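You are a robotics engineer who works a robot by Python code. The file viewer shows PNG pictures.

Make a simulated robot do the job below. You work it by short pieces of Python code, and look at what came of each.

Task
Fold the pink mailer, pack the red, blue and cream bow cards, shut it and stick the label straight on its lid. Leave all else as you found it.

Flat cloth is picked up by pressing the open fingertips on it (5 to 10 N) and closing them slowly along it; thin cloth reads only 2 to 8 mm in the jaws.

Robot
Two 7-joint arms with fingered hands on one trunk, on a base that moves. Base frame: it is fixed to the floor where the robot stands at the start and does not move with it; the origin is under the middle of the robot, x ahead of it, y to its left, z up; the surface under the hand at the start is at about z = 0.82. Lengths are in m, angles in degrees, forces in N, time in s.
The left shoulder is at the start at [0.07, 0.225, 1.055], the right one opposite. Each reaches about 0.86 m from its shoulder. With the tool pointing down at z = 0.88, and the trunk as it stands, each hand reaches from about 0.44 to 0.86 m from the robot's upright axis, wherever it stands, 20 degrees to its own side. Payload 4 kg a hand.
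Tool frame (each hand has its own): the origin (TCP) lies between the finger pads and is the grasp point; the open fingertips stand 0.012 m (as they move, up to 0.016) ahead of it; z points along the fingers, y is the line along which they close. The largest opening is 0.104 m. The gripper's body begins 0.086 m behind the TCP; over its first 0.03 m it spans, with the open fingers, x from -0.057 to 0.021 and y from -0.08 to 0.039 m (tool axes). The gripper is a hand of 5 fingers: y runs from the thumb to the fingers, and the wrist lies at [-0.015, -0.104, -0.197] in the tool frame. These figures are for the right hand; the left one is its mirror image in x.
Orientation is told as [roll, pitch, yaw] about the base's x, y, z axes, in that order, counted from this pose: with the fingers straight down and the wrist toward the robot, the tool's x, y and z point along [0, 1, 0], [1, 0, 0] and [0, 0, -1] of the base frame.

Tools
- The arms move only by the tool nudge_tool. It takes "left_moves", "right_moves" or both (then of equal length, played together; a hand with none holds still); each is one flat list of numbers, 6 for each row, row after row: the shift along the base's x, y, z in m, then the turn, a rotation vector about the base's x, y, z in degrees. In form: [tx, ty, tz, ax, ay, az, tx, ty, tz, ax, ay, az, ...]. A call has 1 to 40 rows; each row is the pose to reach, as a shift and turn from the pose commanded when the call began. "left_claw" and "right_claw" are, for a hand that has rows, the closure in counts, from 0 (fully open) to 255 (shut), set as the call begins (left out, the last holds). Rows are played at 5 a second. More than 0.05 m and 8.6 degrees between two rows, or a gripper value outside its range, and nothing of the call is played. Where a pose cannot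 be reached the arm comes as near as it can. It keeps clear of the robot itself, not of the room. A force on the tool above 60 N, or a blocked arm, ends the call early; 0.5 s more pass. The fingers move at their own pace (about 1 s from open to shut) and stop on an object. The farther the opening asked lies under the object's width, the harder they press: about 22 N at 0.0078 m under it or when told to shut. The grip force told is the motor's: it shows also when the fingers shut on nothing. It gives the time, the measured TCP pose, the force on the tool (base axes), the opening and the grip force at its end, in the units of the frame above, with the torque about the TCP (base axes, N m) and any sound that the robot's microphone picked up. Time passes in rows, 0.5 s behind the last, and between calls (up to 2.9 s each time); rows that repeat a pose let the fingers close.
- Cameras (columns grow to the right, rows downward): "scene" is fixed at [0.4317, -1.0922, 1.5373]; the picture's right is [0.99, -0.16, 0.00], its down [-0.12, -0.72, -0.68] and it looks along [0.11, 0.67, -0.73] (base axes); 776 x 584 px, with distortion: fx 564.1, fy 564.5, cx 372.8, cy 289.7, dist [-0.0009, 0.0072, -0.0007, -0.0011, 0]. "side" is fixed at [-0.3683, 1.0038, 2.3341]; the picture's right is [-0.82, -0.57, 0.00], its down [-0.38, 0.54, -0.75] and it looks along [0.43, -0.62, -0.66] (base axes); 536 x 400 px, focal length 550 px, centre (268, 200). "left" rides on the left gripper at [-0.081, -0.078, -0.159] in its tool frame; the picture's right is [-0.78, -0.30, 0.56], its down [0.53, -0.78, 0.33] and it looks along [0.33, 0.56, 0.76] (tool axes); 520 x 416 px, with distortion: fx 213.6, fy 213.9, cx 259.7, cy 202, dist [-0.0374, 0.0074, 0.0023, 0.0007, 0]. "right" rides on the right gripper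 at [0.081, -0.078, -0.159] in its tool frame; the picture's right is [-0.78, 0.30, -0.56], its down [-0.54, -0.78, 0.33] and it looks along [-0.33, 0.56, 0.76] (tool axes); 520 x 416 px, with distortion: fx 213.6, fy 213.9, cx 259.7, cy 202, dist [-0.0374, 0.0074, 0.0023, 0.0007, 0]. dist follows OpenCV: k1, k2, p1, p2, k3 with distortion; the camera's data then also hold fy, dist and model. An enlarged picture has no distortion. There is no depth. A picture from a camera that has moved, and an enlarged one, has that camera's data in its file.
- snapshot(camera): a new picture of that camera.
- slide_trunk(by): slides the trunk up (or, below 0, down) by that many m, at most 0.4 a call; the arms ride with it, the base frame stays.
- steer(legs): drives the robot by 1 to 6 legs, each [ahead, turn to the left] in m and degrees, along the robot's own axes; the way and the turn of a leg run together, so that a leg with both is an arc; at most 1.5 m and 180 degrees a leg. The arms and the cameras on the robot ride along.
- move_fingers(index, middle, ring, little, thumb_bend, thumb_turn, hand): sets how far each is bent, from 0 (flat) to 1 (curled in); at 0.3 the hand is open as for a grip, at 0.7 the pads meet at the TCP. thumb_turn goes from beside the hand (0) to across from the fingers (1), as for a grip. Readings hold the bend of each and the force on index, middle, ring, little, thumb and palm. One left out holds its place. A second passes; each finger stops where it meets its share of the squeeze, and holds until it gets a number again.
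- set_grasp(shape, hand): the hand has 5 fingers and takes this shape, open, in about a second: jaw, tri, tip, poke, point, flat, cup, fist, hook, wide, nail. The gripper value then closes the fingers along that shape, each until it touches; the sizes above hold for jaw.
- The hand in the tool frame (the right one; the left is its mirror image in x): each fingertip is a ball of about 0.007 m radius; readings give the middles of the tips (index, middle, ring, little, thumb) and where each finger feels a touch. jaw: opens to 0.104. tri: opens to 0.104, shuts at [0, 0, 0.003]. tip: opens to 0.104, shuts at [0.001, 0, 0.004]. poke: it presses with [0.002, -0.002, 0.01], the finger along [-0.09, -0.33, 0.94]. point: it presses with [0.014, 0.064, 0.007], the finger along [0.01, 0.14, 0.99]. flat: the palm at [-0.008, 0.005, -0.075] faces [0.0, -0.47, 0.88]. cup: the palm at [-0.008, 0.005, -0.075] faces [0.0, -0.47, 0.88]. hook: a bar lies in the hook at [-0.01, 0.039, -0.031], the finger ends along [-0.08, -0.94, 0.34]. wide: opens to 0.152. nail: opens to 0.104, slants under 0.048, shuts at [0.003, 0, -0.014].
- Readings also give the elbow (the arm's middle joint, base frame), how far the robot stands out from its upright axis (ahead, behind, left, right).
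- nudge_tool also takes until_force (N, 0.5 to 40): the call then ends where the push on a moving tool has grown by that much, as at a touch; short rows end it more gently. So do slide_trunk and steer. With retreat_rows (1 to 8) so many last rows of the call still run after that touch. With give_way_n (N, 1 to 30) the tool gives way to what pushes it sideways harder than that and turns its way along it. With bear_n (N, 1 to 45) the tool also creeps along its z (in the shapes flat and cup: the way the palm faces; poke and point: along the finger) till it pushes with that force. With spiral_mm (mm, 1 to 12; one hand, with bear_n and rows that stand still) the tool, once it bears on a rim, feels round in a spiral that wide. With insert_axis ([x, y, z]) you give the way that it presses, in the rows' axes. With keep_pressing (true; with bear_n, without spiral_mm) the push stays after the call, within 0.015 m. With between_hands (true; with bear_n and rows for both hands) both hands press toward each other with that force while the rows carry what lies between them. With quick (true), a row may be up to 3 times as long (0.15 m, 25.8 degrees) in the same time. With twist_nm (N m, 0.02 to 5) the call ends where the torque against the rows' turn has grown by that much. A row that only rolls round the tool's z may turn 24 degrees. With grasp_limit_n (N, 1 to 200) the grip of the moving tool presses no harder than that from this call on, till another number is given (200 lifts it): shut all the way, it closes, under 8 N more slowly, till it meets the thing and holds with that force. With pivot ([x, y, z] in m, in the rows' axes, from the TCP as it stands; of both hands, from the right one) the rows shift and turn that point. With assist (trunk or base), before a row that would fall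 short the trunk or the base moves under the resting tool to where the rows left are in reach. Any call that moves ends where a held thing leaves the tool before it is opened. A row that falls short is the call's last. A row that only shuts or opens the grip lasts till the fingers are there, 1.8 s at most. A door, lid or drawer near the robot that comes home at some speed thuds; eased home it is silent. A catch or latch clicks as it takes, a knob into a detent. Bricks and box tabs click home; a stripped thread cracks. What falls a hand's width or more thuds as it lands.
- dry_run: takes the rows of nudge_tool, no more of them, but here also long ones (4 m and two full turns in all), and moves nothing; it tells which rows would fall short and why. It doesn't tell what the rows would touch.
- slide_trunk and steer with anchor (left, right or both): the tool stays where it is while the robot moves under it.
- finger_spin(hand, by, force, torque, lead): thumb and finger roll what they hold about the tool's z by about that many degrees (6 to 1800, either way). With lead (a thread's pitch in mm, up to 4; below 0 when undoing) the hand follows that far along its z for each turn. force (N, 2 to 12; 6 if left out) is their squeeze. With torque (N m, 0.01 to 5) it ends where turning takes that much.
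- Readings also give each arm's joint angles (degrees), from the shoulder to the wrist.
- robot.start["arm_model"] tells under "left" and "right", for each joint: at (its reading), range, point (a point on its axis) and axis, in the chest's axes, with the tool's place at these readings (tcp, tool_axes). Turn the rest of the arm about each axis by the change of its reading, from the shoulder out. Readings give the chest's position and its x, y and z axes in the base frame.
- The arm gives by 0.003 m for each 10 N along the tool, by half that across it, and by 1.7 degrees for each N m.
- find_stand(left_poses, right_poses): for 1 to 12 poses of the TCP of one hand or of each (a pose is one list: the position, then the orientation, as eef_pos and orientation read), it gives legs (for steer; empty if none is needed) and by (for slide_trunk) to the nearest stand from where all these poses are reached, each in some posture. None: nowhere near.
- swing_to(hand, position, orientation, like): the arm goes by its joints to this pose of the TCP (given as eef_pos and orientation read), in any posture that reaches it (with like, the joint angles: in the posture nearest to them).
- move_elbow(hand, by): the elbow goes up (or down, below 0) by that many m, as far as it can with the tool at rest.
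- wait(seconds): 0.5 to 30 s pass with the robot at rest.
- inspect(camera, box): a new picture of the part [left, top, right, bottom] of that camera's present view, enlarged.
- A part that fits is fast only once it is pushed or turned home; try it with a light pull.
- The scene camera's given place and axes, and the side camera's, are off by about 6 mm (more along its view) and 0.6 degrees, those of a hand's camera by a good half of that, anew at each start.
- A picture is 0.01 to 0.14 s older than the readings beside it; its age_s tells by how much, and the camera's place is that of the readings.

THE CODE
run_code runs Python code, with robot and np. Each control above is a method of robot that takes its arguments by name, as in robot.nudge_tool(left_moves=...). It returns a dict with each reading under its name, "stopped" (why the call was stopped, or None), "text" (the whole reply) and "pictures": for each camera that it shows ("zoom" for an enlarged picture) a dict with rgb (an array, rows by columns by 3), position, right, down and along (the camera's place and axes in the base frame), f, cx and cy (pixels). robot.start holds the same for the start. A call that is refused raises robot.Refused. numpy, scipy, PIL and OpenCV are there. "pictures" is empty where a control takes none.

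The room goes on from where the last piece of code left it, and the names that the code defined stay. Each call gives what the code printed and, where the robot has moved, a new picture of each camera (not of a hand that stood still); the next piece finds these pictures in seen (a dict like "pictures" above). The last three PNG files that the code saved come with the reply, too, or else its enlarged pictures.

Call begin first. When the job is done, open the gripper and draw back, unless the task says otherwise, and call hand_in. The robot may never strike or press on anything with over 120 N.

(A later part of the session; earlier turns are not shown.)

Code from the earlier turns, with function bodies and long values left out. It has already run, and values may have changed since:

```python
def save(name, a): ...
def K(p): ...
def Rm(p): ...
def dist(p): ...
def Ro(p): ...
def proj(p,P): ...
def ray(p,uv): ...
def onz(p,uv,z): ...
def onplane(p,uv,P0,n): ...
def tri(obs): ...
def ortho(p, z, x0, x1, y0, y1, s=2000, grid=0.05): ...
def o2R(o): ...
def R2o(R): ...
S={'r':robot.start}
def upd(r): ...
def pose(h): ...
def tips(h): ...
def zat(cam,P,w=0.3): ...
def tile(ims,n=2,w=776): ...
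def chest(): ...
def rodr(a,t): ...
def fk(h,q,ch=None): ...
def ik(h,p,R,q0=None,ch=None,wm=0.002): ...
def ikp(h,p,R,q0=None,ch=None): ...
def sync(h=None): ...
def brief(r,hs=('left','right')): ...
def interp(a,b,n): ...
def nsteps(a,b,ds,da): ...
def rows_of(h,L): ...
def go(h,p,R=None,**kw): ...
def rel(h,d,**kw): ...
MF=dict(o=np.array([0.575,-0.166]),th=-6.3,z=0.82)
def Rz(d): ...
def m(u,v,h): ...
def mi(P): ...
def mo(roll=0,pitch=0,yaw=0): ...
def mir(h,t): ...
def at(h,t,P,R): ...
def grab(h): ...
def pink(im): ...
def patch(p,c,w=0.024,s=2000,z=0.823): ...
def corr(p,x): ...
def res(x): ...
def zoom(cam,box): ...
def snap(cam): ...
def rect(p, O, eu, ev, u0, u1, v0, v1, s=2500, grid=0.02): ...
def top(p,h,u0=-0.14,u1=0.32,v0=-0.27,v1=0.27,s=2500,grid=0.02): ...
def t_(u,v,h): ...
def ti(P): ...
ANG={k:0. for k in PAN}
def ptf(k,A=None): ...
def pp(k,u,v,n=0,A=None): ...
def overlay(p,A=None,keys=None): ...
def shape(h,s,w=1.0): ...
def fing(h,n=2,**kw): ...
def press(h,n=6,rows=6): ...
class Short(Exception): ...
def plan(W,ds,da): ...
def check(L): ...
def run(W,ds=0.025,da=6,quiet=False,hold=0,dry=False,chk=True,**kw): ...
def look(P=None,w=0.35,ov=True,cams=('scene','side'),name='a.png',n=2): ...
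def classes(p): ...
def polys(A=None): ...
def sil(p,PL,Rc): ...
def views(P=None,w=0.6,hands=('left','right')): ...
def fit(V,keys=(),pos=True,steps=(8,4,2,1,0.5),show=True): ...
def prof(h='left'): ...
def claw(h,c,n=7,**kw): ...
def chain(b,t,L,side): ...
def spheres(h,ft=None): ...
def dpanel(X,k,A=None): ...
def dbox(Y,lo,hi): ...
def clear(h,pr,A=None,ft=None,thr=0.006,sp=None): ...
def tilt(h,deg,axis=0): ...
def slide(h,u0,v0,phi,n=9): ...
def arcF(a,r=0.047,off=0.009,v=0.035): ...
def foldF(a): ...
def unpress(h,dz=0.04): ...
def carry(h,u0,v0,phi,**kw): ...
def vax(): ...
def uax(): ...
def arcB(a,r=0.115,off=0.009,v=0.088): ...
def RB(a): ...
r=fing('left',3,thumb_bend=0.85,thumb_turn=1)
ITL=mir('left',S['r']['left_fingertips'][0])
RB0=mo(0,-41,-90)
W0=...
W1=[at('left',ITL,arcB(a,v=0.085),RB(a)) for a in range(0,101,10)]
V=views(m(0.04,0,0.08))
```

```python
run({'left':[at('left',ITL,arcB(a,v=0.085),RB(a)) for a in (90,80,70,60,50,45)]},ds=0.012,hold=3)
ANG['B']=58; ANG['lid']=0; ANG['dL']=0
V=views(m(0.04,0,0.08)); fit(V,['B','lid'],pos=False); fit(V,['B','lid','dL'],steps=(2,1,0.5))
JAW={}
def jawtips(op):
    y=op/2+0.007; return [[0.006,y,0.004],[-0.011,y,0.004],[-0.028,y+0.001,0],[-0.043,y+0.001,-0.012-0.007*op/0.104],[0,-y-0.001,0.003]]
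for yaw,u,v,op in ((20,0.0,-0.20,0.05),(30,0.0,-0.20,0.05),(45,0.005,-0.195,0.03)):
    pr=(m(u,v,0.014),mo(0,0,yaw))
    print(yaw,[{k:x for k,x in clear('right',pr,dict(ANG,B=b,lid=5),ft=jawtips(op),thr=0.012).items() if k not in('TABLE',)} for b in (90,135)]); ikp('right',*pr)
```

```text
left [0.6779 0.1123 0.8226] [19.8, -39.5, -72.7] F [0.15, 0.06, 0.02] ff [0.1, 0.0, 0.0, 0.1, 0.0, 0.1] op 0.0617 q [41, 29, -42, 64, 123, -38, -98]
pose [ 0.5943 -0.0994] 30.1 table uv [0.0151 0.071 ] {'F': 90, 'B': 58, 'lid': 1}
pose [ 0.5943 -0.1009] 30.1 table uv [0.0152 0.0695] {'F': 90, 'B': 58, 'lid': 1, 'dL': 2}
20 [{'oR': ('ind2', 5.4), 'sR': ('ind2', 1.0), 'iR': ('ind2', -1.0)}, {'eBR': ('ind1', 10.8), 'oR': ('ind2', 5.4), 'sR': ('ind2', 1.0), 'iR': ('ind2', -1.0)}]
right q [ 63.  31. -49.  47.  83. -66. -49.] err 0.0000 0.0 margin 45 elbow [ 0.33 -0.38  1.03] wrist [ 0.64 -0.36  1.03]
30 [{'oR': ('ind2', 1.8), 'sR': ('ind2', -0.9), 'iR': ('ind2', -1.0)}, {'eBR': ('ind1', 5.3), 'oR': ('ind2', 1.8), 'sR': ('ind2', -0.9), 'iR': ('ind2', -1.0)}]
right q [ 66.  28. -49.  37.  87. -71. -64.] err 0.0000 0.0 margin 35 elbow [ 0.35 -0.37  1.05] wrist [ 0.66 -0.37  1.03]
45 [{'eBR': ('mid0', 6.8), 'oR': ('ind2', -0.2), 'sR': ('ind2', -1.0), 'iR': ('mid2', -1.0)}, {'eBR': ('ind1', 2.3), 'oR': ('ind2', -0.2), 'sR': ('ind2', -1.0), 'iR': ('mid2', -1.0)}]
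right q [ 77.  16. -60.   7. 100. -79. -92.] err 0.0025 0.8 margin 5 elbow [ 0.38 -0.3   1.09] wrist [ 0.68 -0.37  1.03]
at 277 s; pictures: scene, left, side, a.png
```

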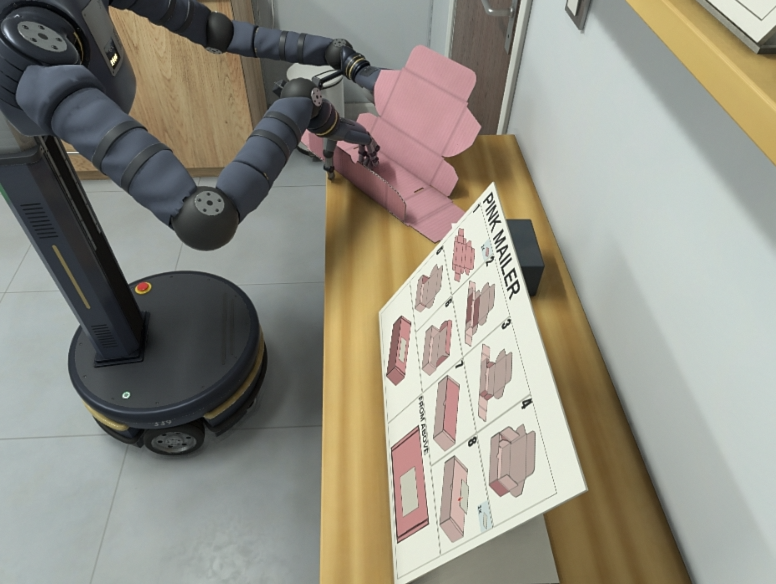

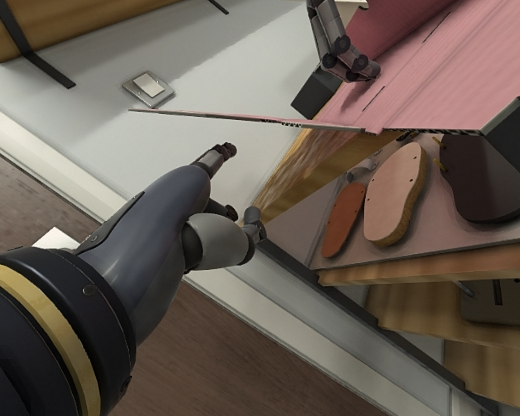

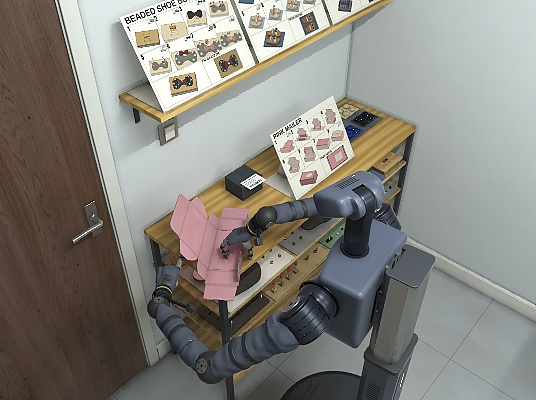

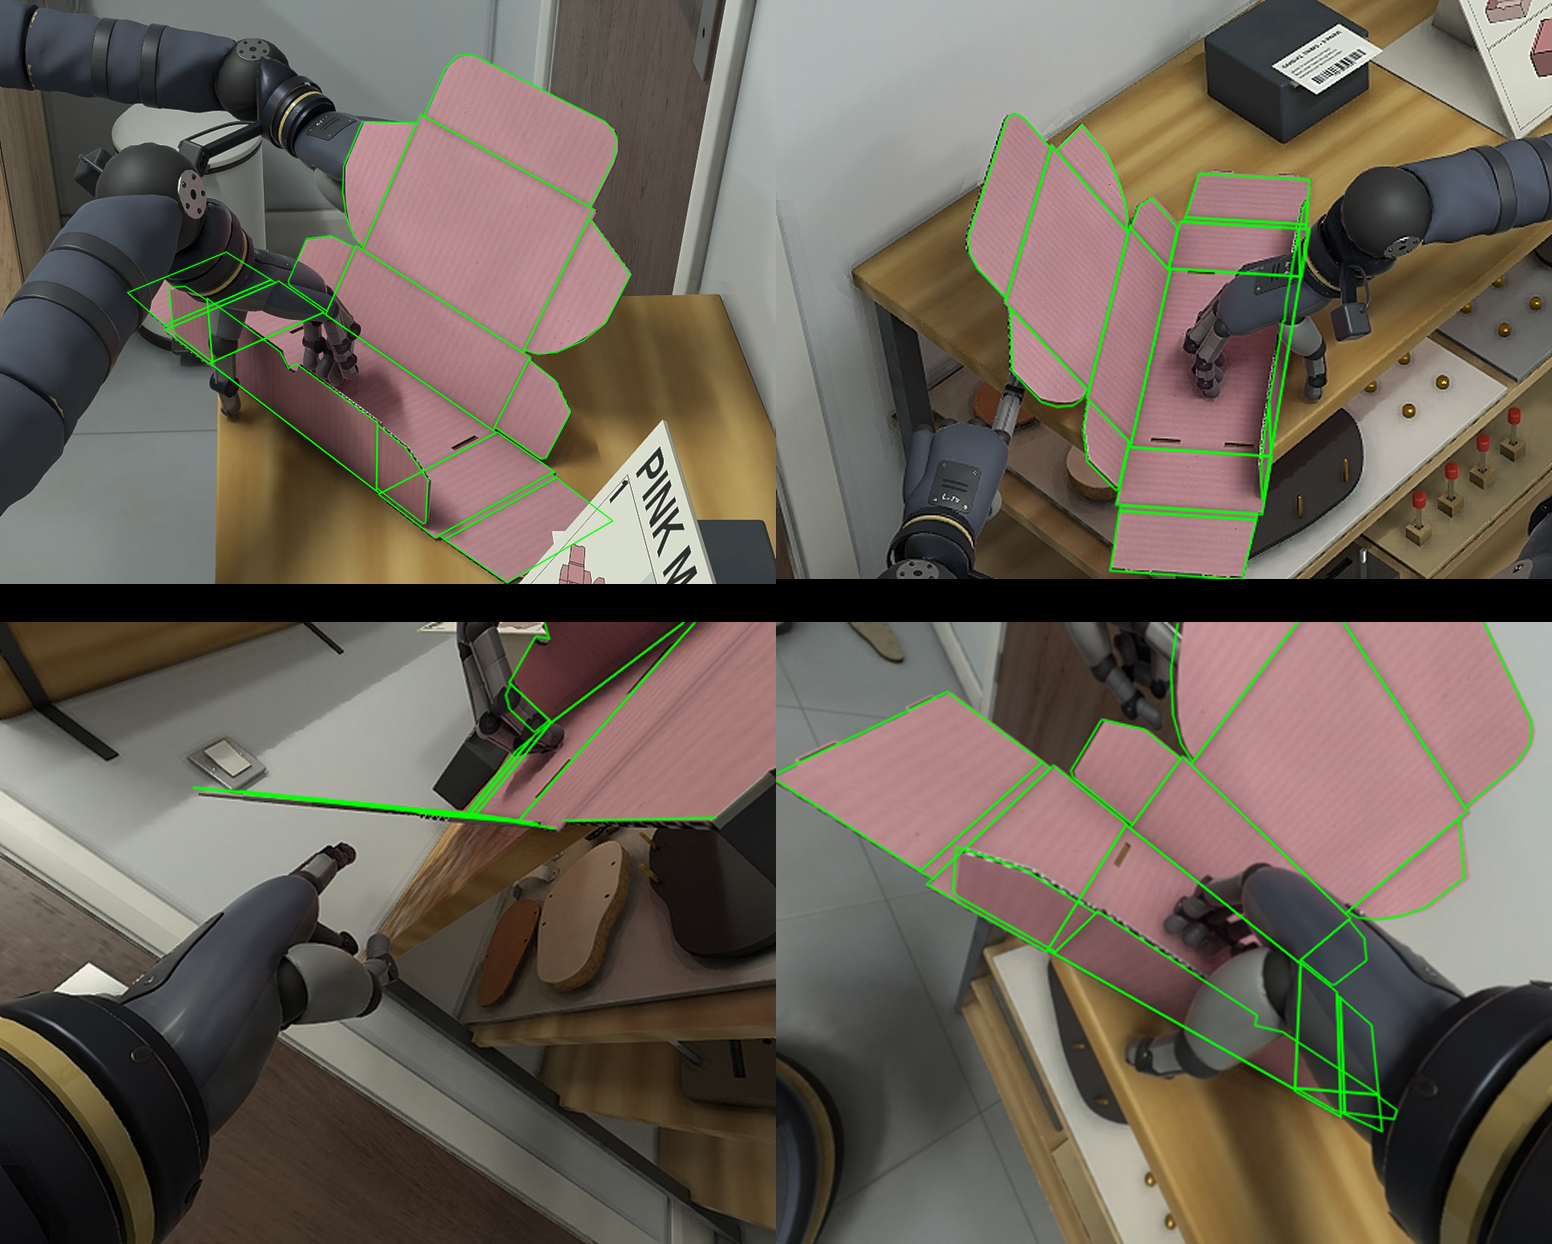

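```python
ANG['lid']=0; ANG['dL']=0
unpress('right',0.085)
go('right',m(-0.03,-0.12,0.11),mo(0,0,10),quiet=True,right_claw=135)
run({'right':[(m(-0.002,-0.195,0.10),mo(0,0.3,18)),(m(-0.002,-0.195,0.028),mo(0,0.3,18))]},quiet=True,hold=2)
rel('right',[0,0,-0.025],ds=0.003,until_force=2.5,quiet=True); press('right',28,8); print(mi(tips('right')))
def RB2(a):
    ar=np.radians(a); n=np.sin(ar)*uax()-np.cos(ar)*np.array([0,0,1.])
    R=rodr(-vax(),np.radians(max(18,a-82)))@mo(0,-41,-90)
    ax=np.cross(-vax(),-n); return rodr(ax/np.linalg.norm(ax),np.radians(10))@R
def PB(a,r=0.135,v=0.035,off=0.009): return at('left',ITL,arcB(a,r,off,v),RB2(a))
for a in (50,60,80,100,120,132): print(a,clear('left',PB(a),dict(ANG,B=max(a,58))),{k:v for k,v in clear('right',pose('right'),dict(ANG,B=max(a,58),lid=6)).items() if k not in('base','TABLE','iR','sR','oR')})
run({'left':[PB(a) for a in (50,60,70,80,90,100,110,120,132)]},dry=True)
```

```text
off right 0.0032 0.3
STOPPED: stopped in row 7 (right hand): the force on the tool changed by as much as was asked; the commanded pose now lies on the row's line, as far along as the tool got
  right [ 0.6898 -0.2717  0.8355] [0.2, 0.4, 48.3] F [-0.2, 0.6, 0.5] ff [0.0, 0.1, 0.0, 0.1, 0.0, 0.0] op 0.0494 q [62, 34, -52, 53, 84, -64, -43]
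  right [ 0.6903 -0.2712  0.8357] [-0.5, -0.1, 48.2] F [-1.45, -1.48, 22.74] ff [9.7, 2.8, 0.1, 0.1, 15.9, 0.0] op 0.0487 q [62, 34, -52, 52, 83, -64, -44]
[[ 0.0254 -0.18    0.0113]
 [ 0.0316 -0.1961  0.0118]
 [ 0.036  -0.2105  0.0156]
 [ 0.0442 -0.2247  0.0284]
 [-0.0336 -0.2063  0.0128]]
50 {} {}
60 {'lid': ('ind2', -2.0)} {}
80 {'lid': ('ind2', -2.1)} {}
100 {'lid': ('ind2', -1.8)} {}
120 {'lid': ('ind2', -1.8)} {}
132 {'lid': ('ind2', -1.8)} {}
dry: ok 14
at 287 s; pictures: scene, right, side
```

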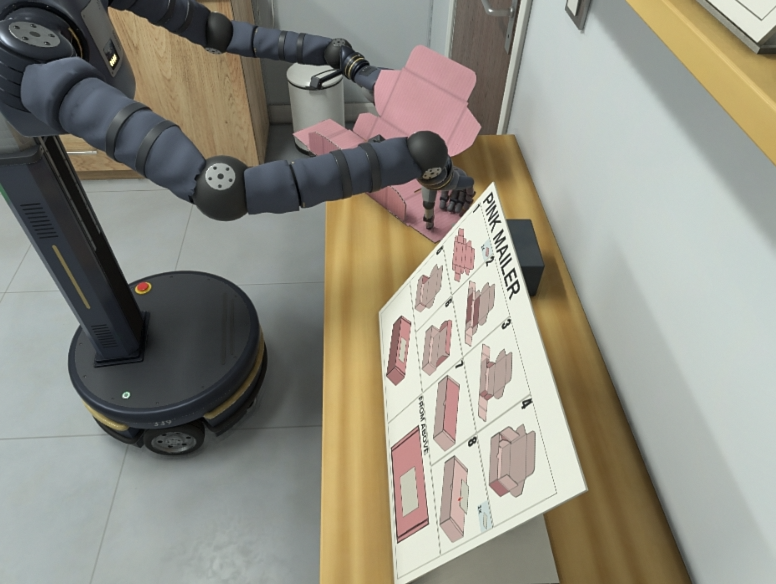

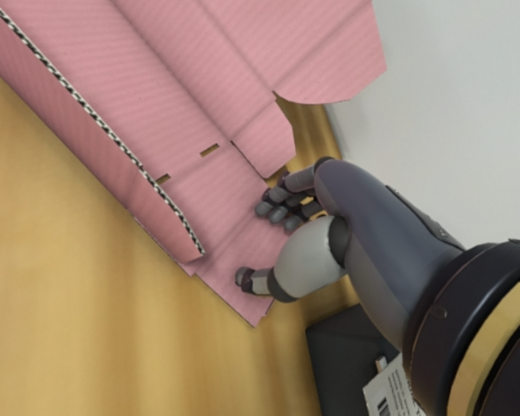

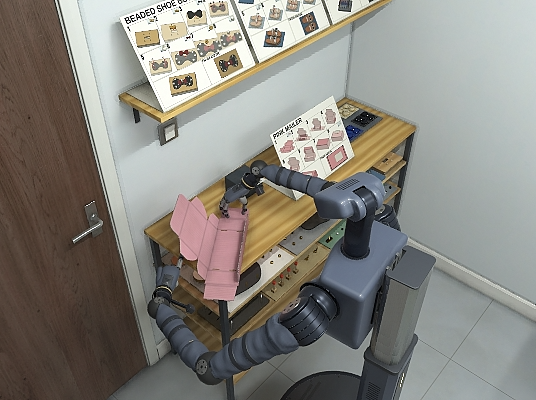

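```python
run({'left':[PB(a) for a in (48,60,70,80,90,100,110,120,129)]},ds=0.008,hold=3); brief(S['r'],['right'])
ANG['B']=127; ANG['lid']=5
V=views(m(0.0,0,0.08)); fit(V,['B','lid'],pos=False); fit(V,['B','lid'],steps=(2,1,0.5))
```

```text
off left 0.0036 0.3
  left [0.5967 0.0029 0.8947] [51.0, -21.7, -98.6] F [0.87, 0.94, 0.81] ff [1.6, 0.0, 0.0, 0.1, 0.1, 0.1] op 0.0613 q [49, 37, -65, 98, 75, -17, -66]
  right [ 0.6903 -0.2703  0.8336] [-0.5, -0.5, 48.3] F [-3.6, -2.02, 27.58] ff [5.9, 4.0, 0.0, 0.1, 18.1, 0.0] op 0.0446 q [62, 34, -51, 52, 84, -63, -44]
pose [ 0.5943 -0.1009] 30.1 table uv [0.0152 0.0695] {'F': 90, 'B': 127, 'lid': 2}
pose [ 0.5943 -0.0999] 30.1 table uv [0.0151 0.0705] {'F': 90, 'B': 127, 'lid': 2}
at 295 s; pictures: scene, right, left, side, a.png
```

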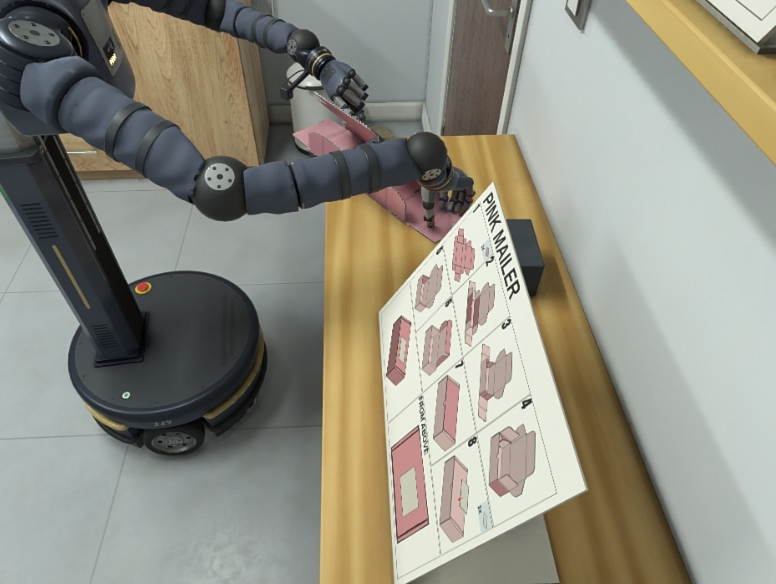

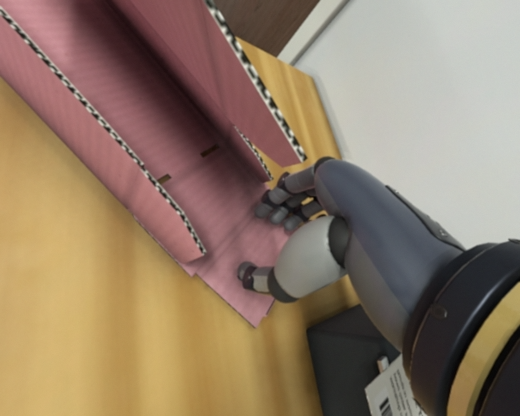

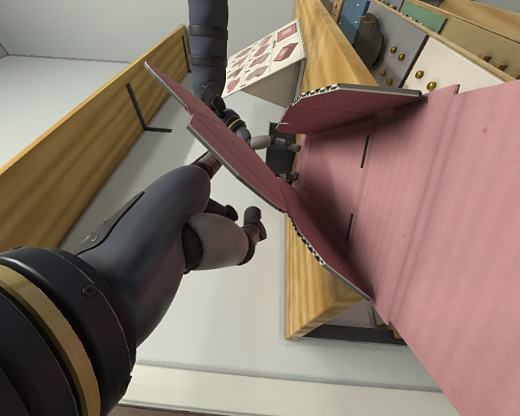

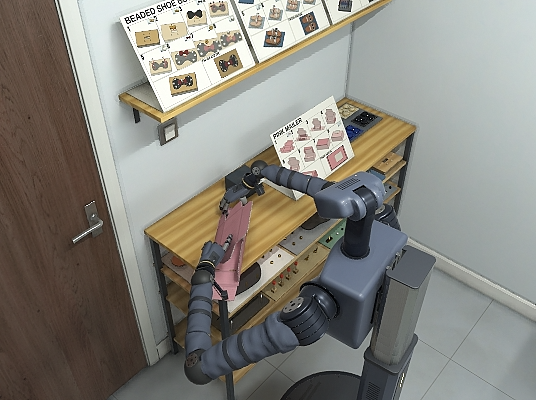

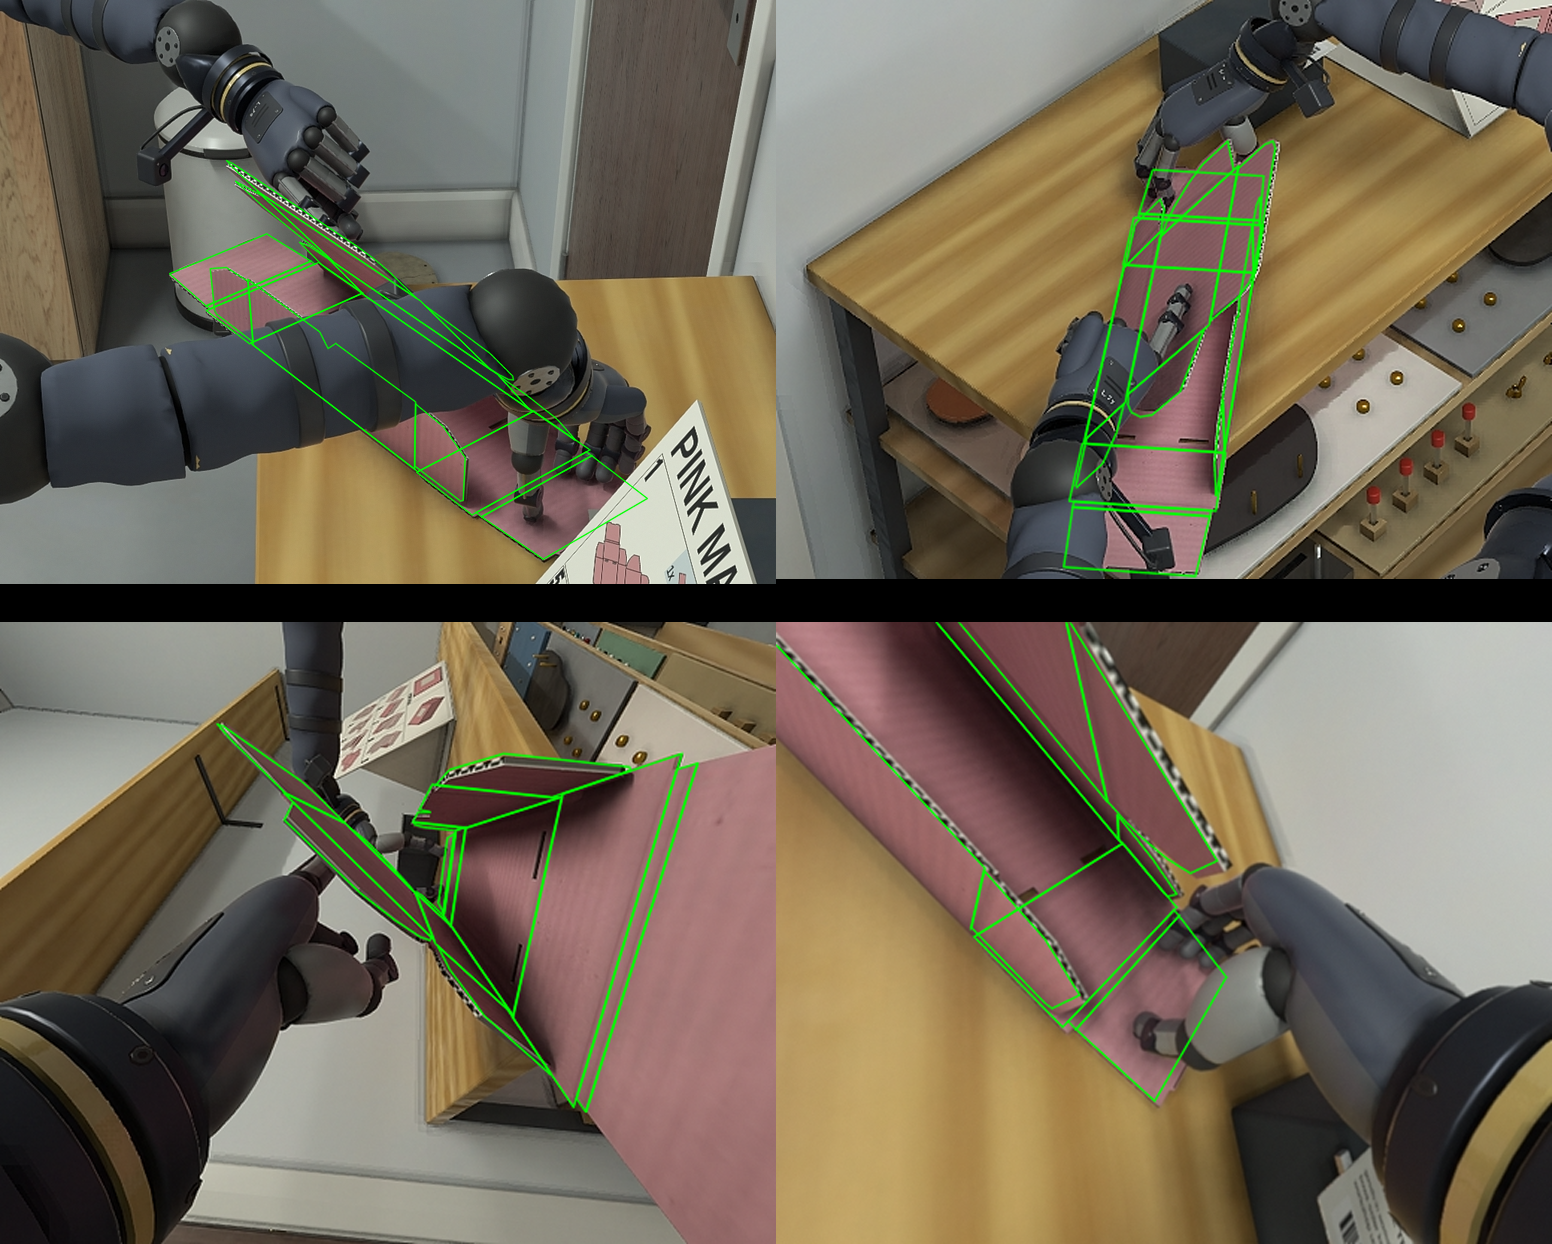

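```python
run({'left':[PB(a) for a in (120,110,100,90,80)]},ds=0.012,hold=5)
ANG['B']=88; ANG['lid']=0
V=views(m(0.0,0,0.08)); fit(V,['B','lid','F'],pos=False)
```

```text
left [0.6694 0.0415 0.879 ] [24.4, -40.4, -85.7] F [-0.05, 0.05, 0.06] ff [0.1, 0.0, 0.0, 0.0, 0.0, 0.1] op 0.0618 q [48, 26, -47, 66, 122, -42, -96]
pose [ 0.5943 -0.0999] 30.1 table uv [0.0151 0.0705] {'F': 92, 'B': 88, 'lid': -4}
at 298 s; pictures: scene, right, left, side, a.png
```

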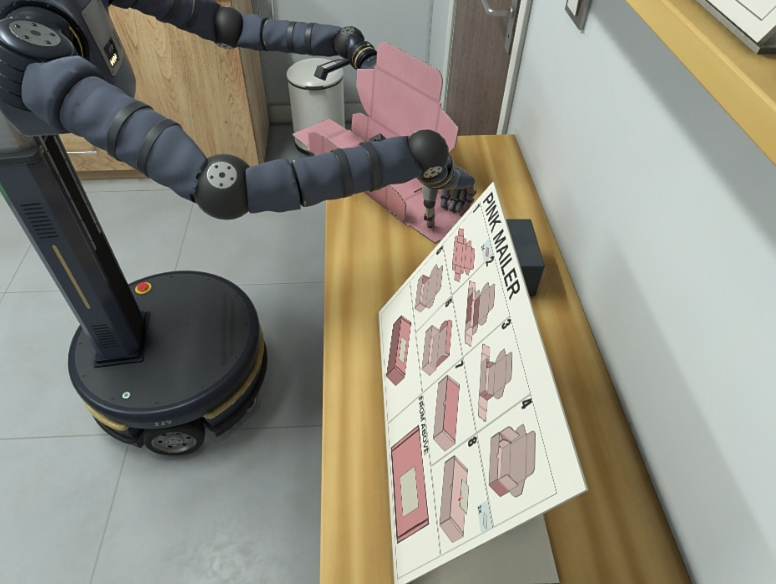

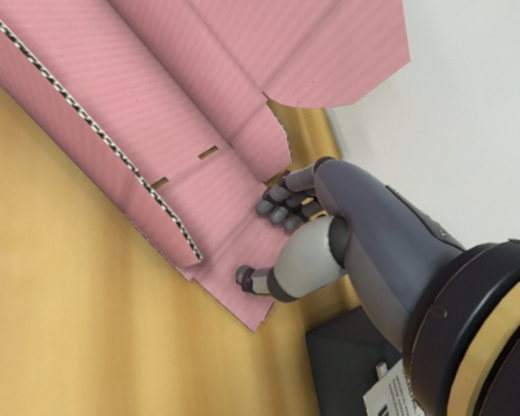

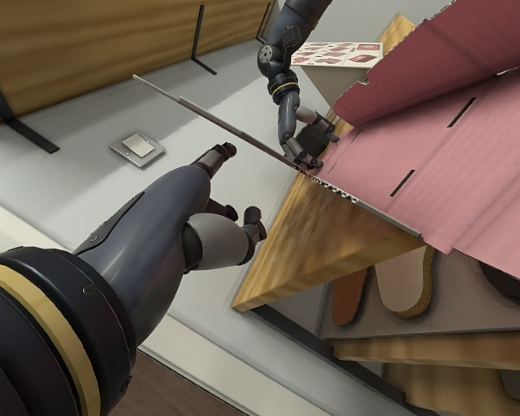

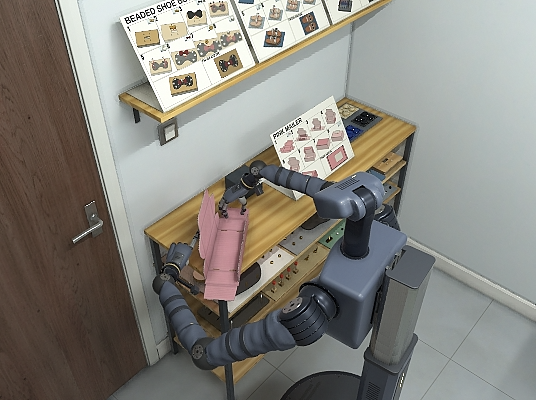

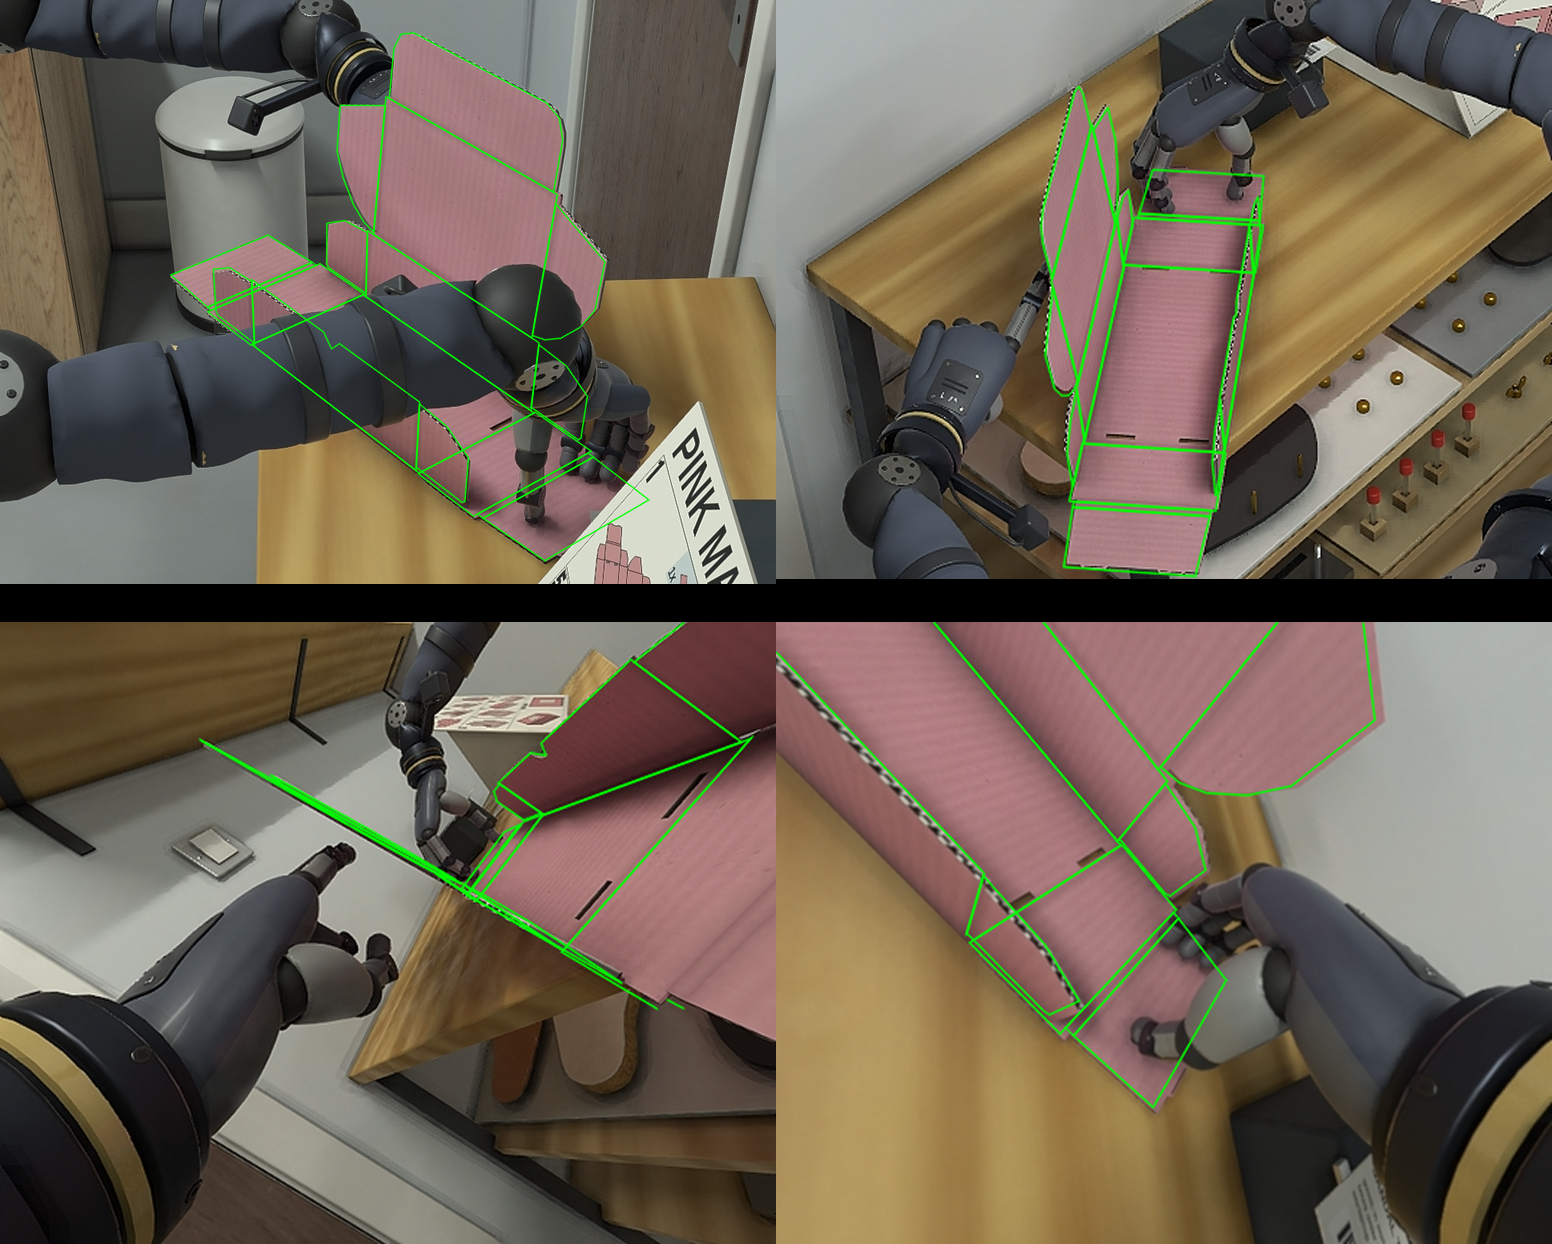

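```python
run({'left':[PB(a) for a in (90,100,110,120,129,133)]},ds=0.008,hold=4,quiet=True)
run({'left':[PB(a) for a in (120,110,100,90,82)]},ds=0.012,hold=5)
ANG['B']=90; ANG['lid']=0
V=views(m(0.0,0,0.08)); fit(V,['B'],pos=False); fit(V,['B','lid','F'],steps=(1,0.5))
```

```text
left [0.666  0.0378 0.8817] [24.2, -40.2, -85.6] F [0.26, -0.01, 0.08] ff [0.0, 0.1, 0.1, 0.1, 0.0, 0.0] op 0.0618 q [48, 27, -50, 68, 123, -40, -95]
pose [ 0.5943 -0.0999] 30.1 table uv [0.0151 0.0705] {'F': 92, 'B': 95}
pose [ 0.5933 -0.1004] 30.3 table uv [0.0142 0.0699] {'F': 94, 'B': 94}
at 306 s; pictures: scene, left, side, a.png
```

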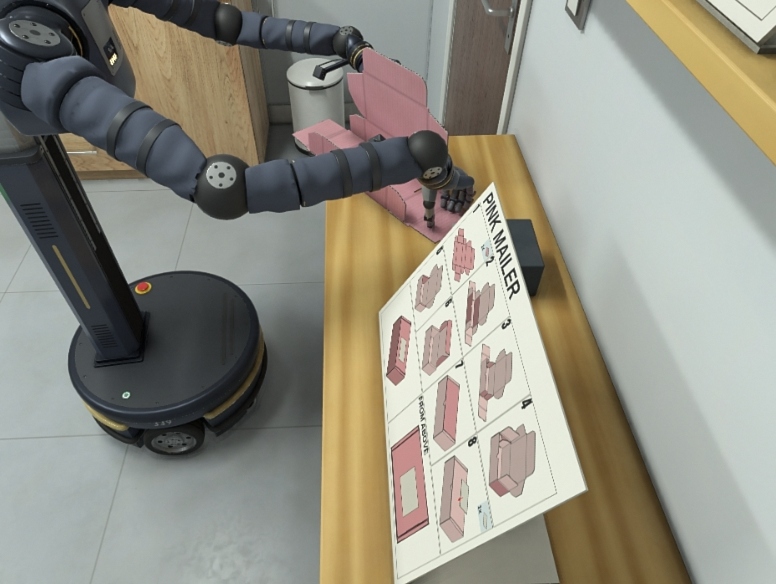

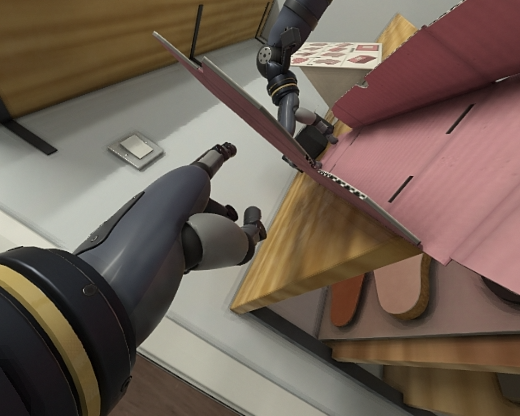

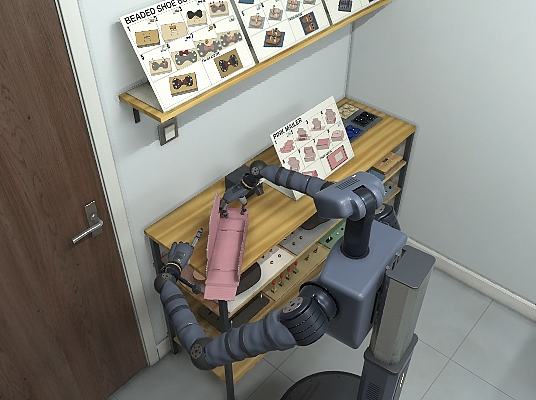

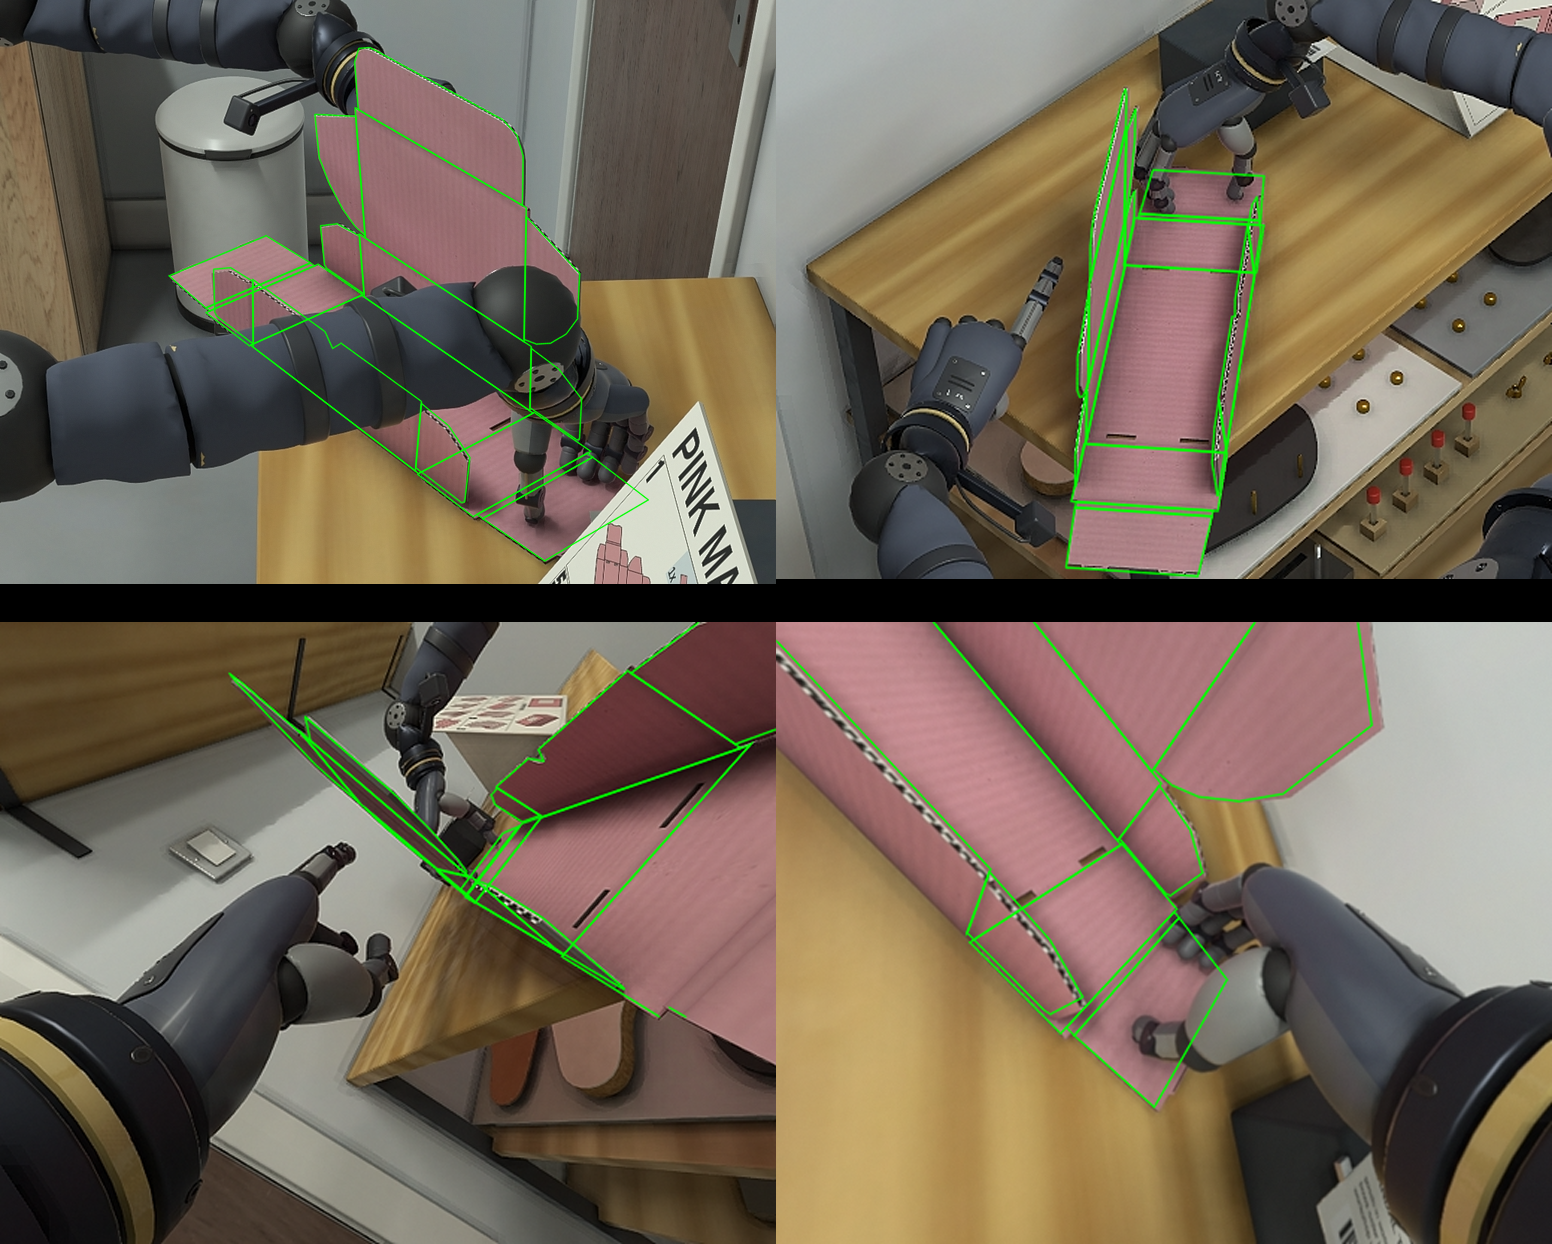

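```python
unpress('right',0.10)
run({'right':[(m(-0.04,-0.15,0.115),mo(0,1.5,5)),(m(-0.043,-0.02,0.11),mo(0,1.5,0))]},quiet=True,right_claw=83)
go('right',m(-0.043,-0.02,0.03),mo(0,1.5,0),quiet=True,ds=0.015,hold=2)
rel('right',[0,0,-0.025],ds=0.003,until_force=2.5,quiet=True); press('right',18,8); print(mi(tips('right')))
def earP(k,a,r=0.040,hh=0.030,off=0.009):
    # fingertip centre on the outer face of ear k folded by a
    g=1 if k[-1]=='L' else -1; f=-1 if k[1]=='F' else 1
    return pp(k,f*(59.3+hh*1e3),g*(104.5+r*1e3),-off*1e3,dict(ANG,**{k:a}))
RE=mo(0,4,-90)
for k in ('eBL','eFL'):
    for a in (-15,0,30,60,90,110,130):
        A=dict(ANG,**{k:max(a,0)}); 
        if k=='eFL': A['eBL']=90
        print(k,a,mi(earP(k,a)),clear('left',at('left',ITL,earP(k,a),RE),A))
Wa=[at('left',ITL,m(0.11,0.20,0.11),mo(10,-25,-95)),at('left',ITL,m(0.09,0.185,0.05),RE),at('left',ITL,earP('eBL',-15),RE)]
for w in plan({'left':Wa},0.03,8)['left']: print(clear('left',w),end=' ')
run({'left':Wa+[at('left',ITL,earP('eBL',a),RE) for a in range(0,131,10)]},dry=True)
```

```text
off right 0.0033 0.2
STOPPED: stopped in row 7 (right hand): the force on the tool changed by as much as was asked; the commanded pose now lies on the row's line, as far along as the tool got
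  right [ 0.5672 -0.1391  0.8375] [-0.2, 1.3, 30.2] F [0.3, -0.6, 1.2] ff [0.0, 1.6, 0.1, 0.0, 0.1, 0.0] op 0.0706 q [52, 42, -60, 102, 50, -65, 23]
  right [ 0.5681 -0.139   0.8339] [-0.4, -0.6, 30.1] F [-1.44, -1.68, 14.7] ff [3.3, 14.1, 0.0, 0.0, 0.0, 0.1] op 0.0696 q [51, 42, -60, 102, 49, -62, 23]
[[ 0.0008 -0.0138  0.0104]
 [ 0.0006 -0.0313  0.0112]
 [ 0.0025 -0.0478  0.0125]
 [ 0.0033 -0.0631  0.028 ]
 [-0.084  -0.0204  0.0103]]
eBL -15 [0.0759 0.1408 0.0334] {}
eBL 0 [0.0659 0.1445 0.0326] {'eBL': ('ind2', -0.3)}
eBL 30 [0.0448 0.1436 0.0309] {'eBL': ('ind2', -0.2)}
eBL 60 [0.0269 0.1323 0.0295] {'eBL': ('ind2', -0.1)}
eBL 90 [0.0171 0.1135 0.0288] {'eBL': ('ind2', 0.1)}
eBL 110 [0.0164 0.0993 0.0287] {'eBL': ('ind2', 0.2)}
eBL 130 [0.0206 0.0857 0.029 ] {'eBL': ('ind2', 0.2), 'dL': ('palm', -1.7)}
eFL -15 [-0.0762  0.1408  0.0333] {}
eFL 0 [-0.0662  0.1445  0.0326] {'eFL': ('ind2', 0.3)}
eFL 30 [-0.045   0.1436  0.0311] {'eFL': ('ind2', 0.3)}
eFL 60 [-0.0271  0.1323  0.0298] {'eFL': ('ind2', 0.2)}
eFL 90 [-0.0173  0.1135  0.0291] {'eFL': ('ind2', 0.1)}
eFL 110 [-0.0166  0.0993  0.0291] {'eFL': ('ind2', -0.0)}
eFL 130 [-0.0209  0.0857  0.0294] {'eFL': ('ind2', -0.2), 'dL': ('palm', 5.1)}
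{} {} {} {} {} {} {} {} {} {} {} {} {} dry: ok 30
at 315 s; pictures: scene, right, side
```

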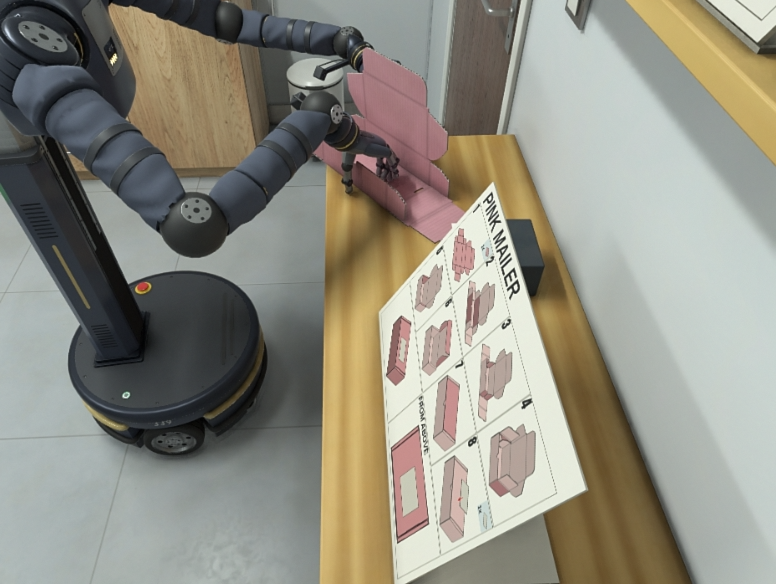

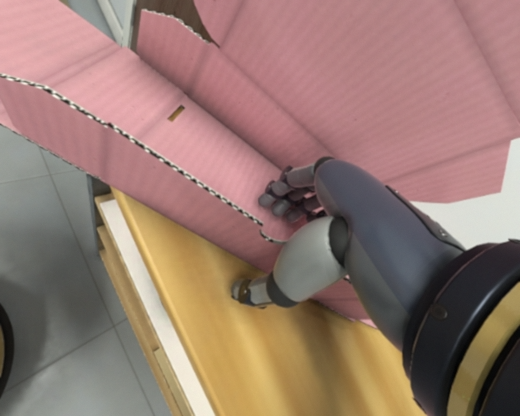

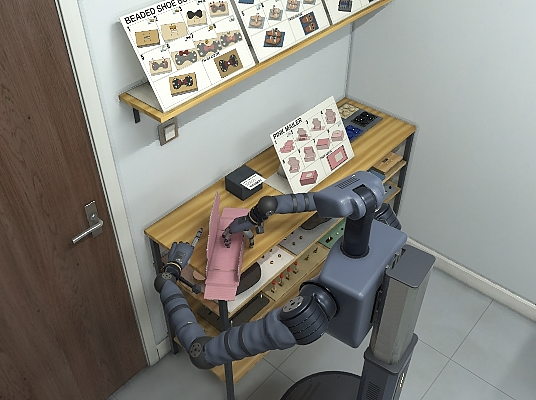

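```python
def RBE(a): return mo(0,0,-90+15*max(a,0)/130)
for a in (0,60,110,130): print(clear('left',at('left',ITL,earP('eBL',a),RBE(a)),dict(ANG,eBL=a)))
run({'left':Wa},quiet=True)
run({'left':[at('left',ITL,earP('eBL',a),RBE(a)) for a in range(0,131,10)]},ds=0.007,hold=3)
ANG['eBL']=125
V=views(m(0.0,0.08,0.05),0.4); im1=[overlay(V[1]),overlay(V[3])]
run({'left':[at('left',ITL,earP('eBL',a),RBE(a)) for a in (110,90,75)]+[at('left',ITL,m(0.0,0.16,0.04),RBE(90))]},ds=0.012,hold=3)
ANG['eBL']=90
V=views(m(0.0,0.08,0.05),0.4); save('a.png',tile(im1+[overlay(V[1]),overlay(V[3])]))
```

```text
{'eBL': ('ind2', -0.3)}
{'eBL': ('ind2', -0.1)}
{'eBL': ('ind2', 0.1)}
{'eBL': ('ind2', 0.2)}
  off left 0.0033 0.3
  left [0.5081 0.0594 0.8269] [-0.4, 0.0, -45.3] F [-0.99, 1.0, 0.13] ff [1.3, 0.1, 0.0, 0.0, 0.0, 0.0] op 0.0608 q [64, 40, -81, 108, 53, -54, 27]
  left [0.4588 0.1158 0.8385] [0.1, 0.1, -49.7] F [0.12, -0.09, -0.12] ff [0.0, 0.0, 0.0, 0.1, 0.0, 0.0] op 0.0619 q [62, 53, -80, 120, 58, -52, 20]
at 330 s; pictures: scene, left, side, a.png
```

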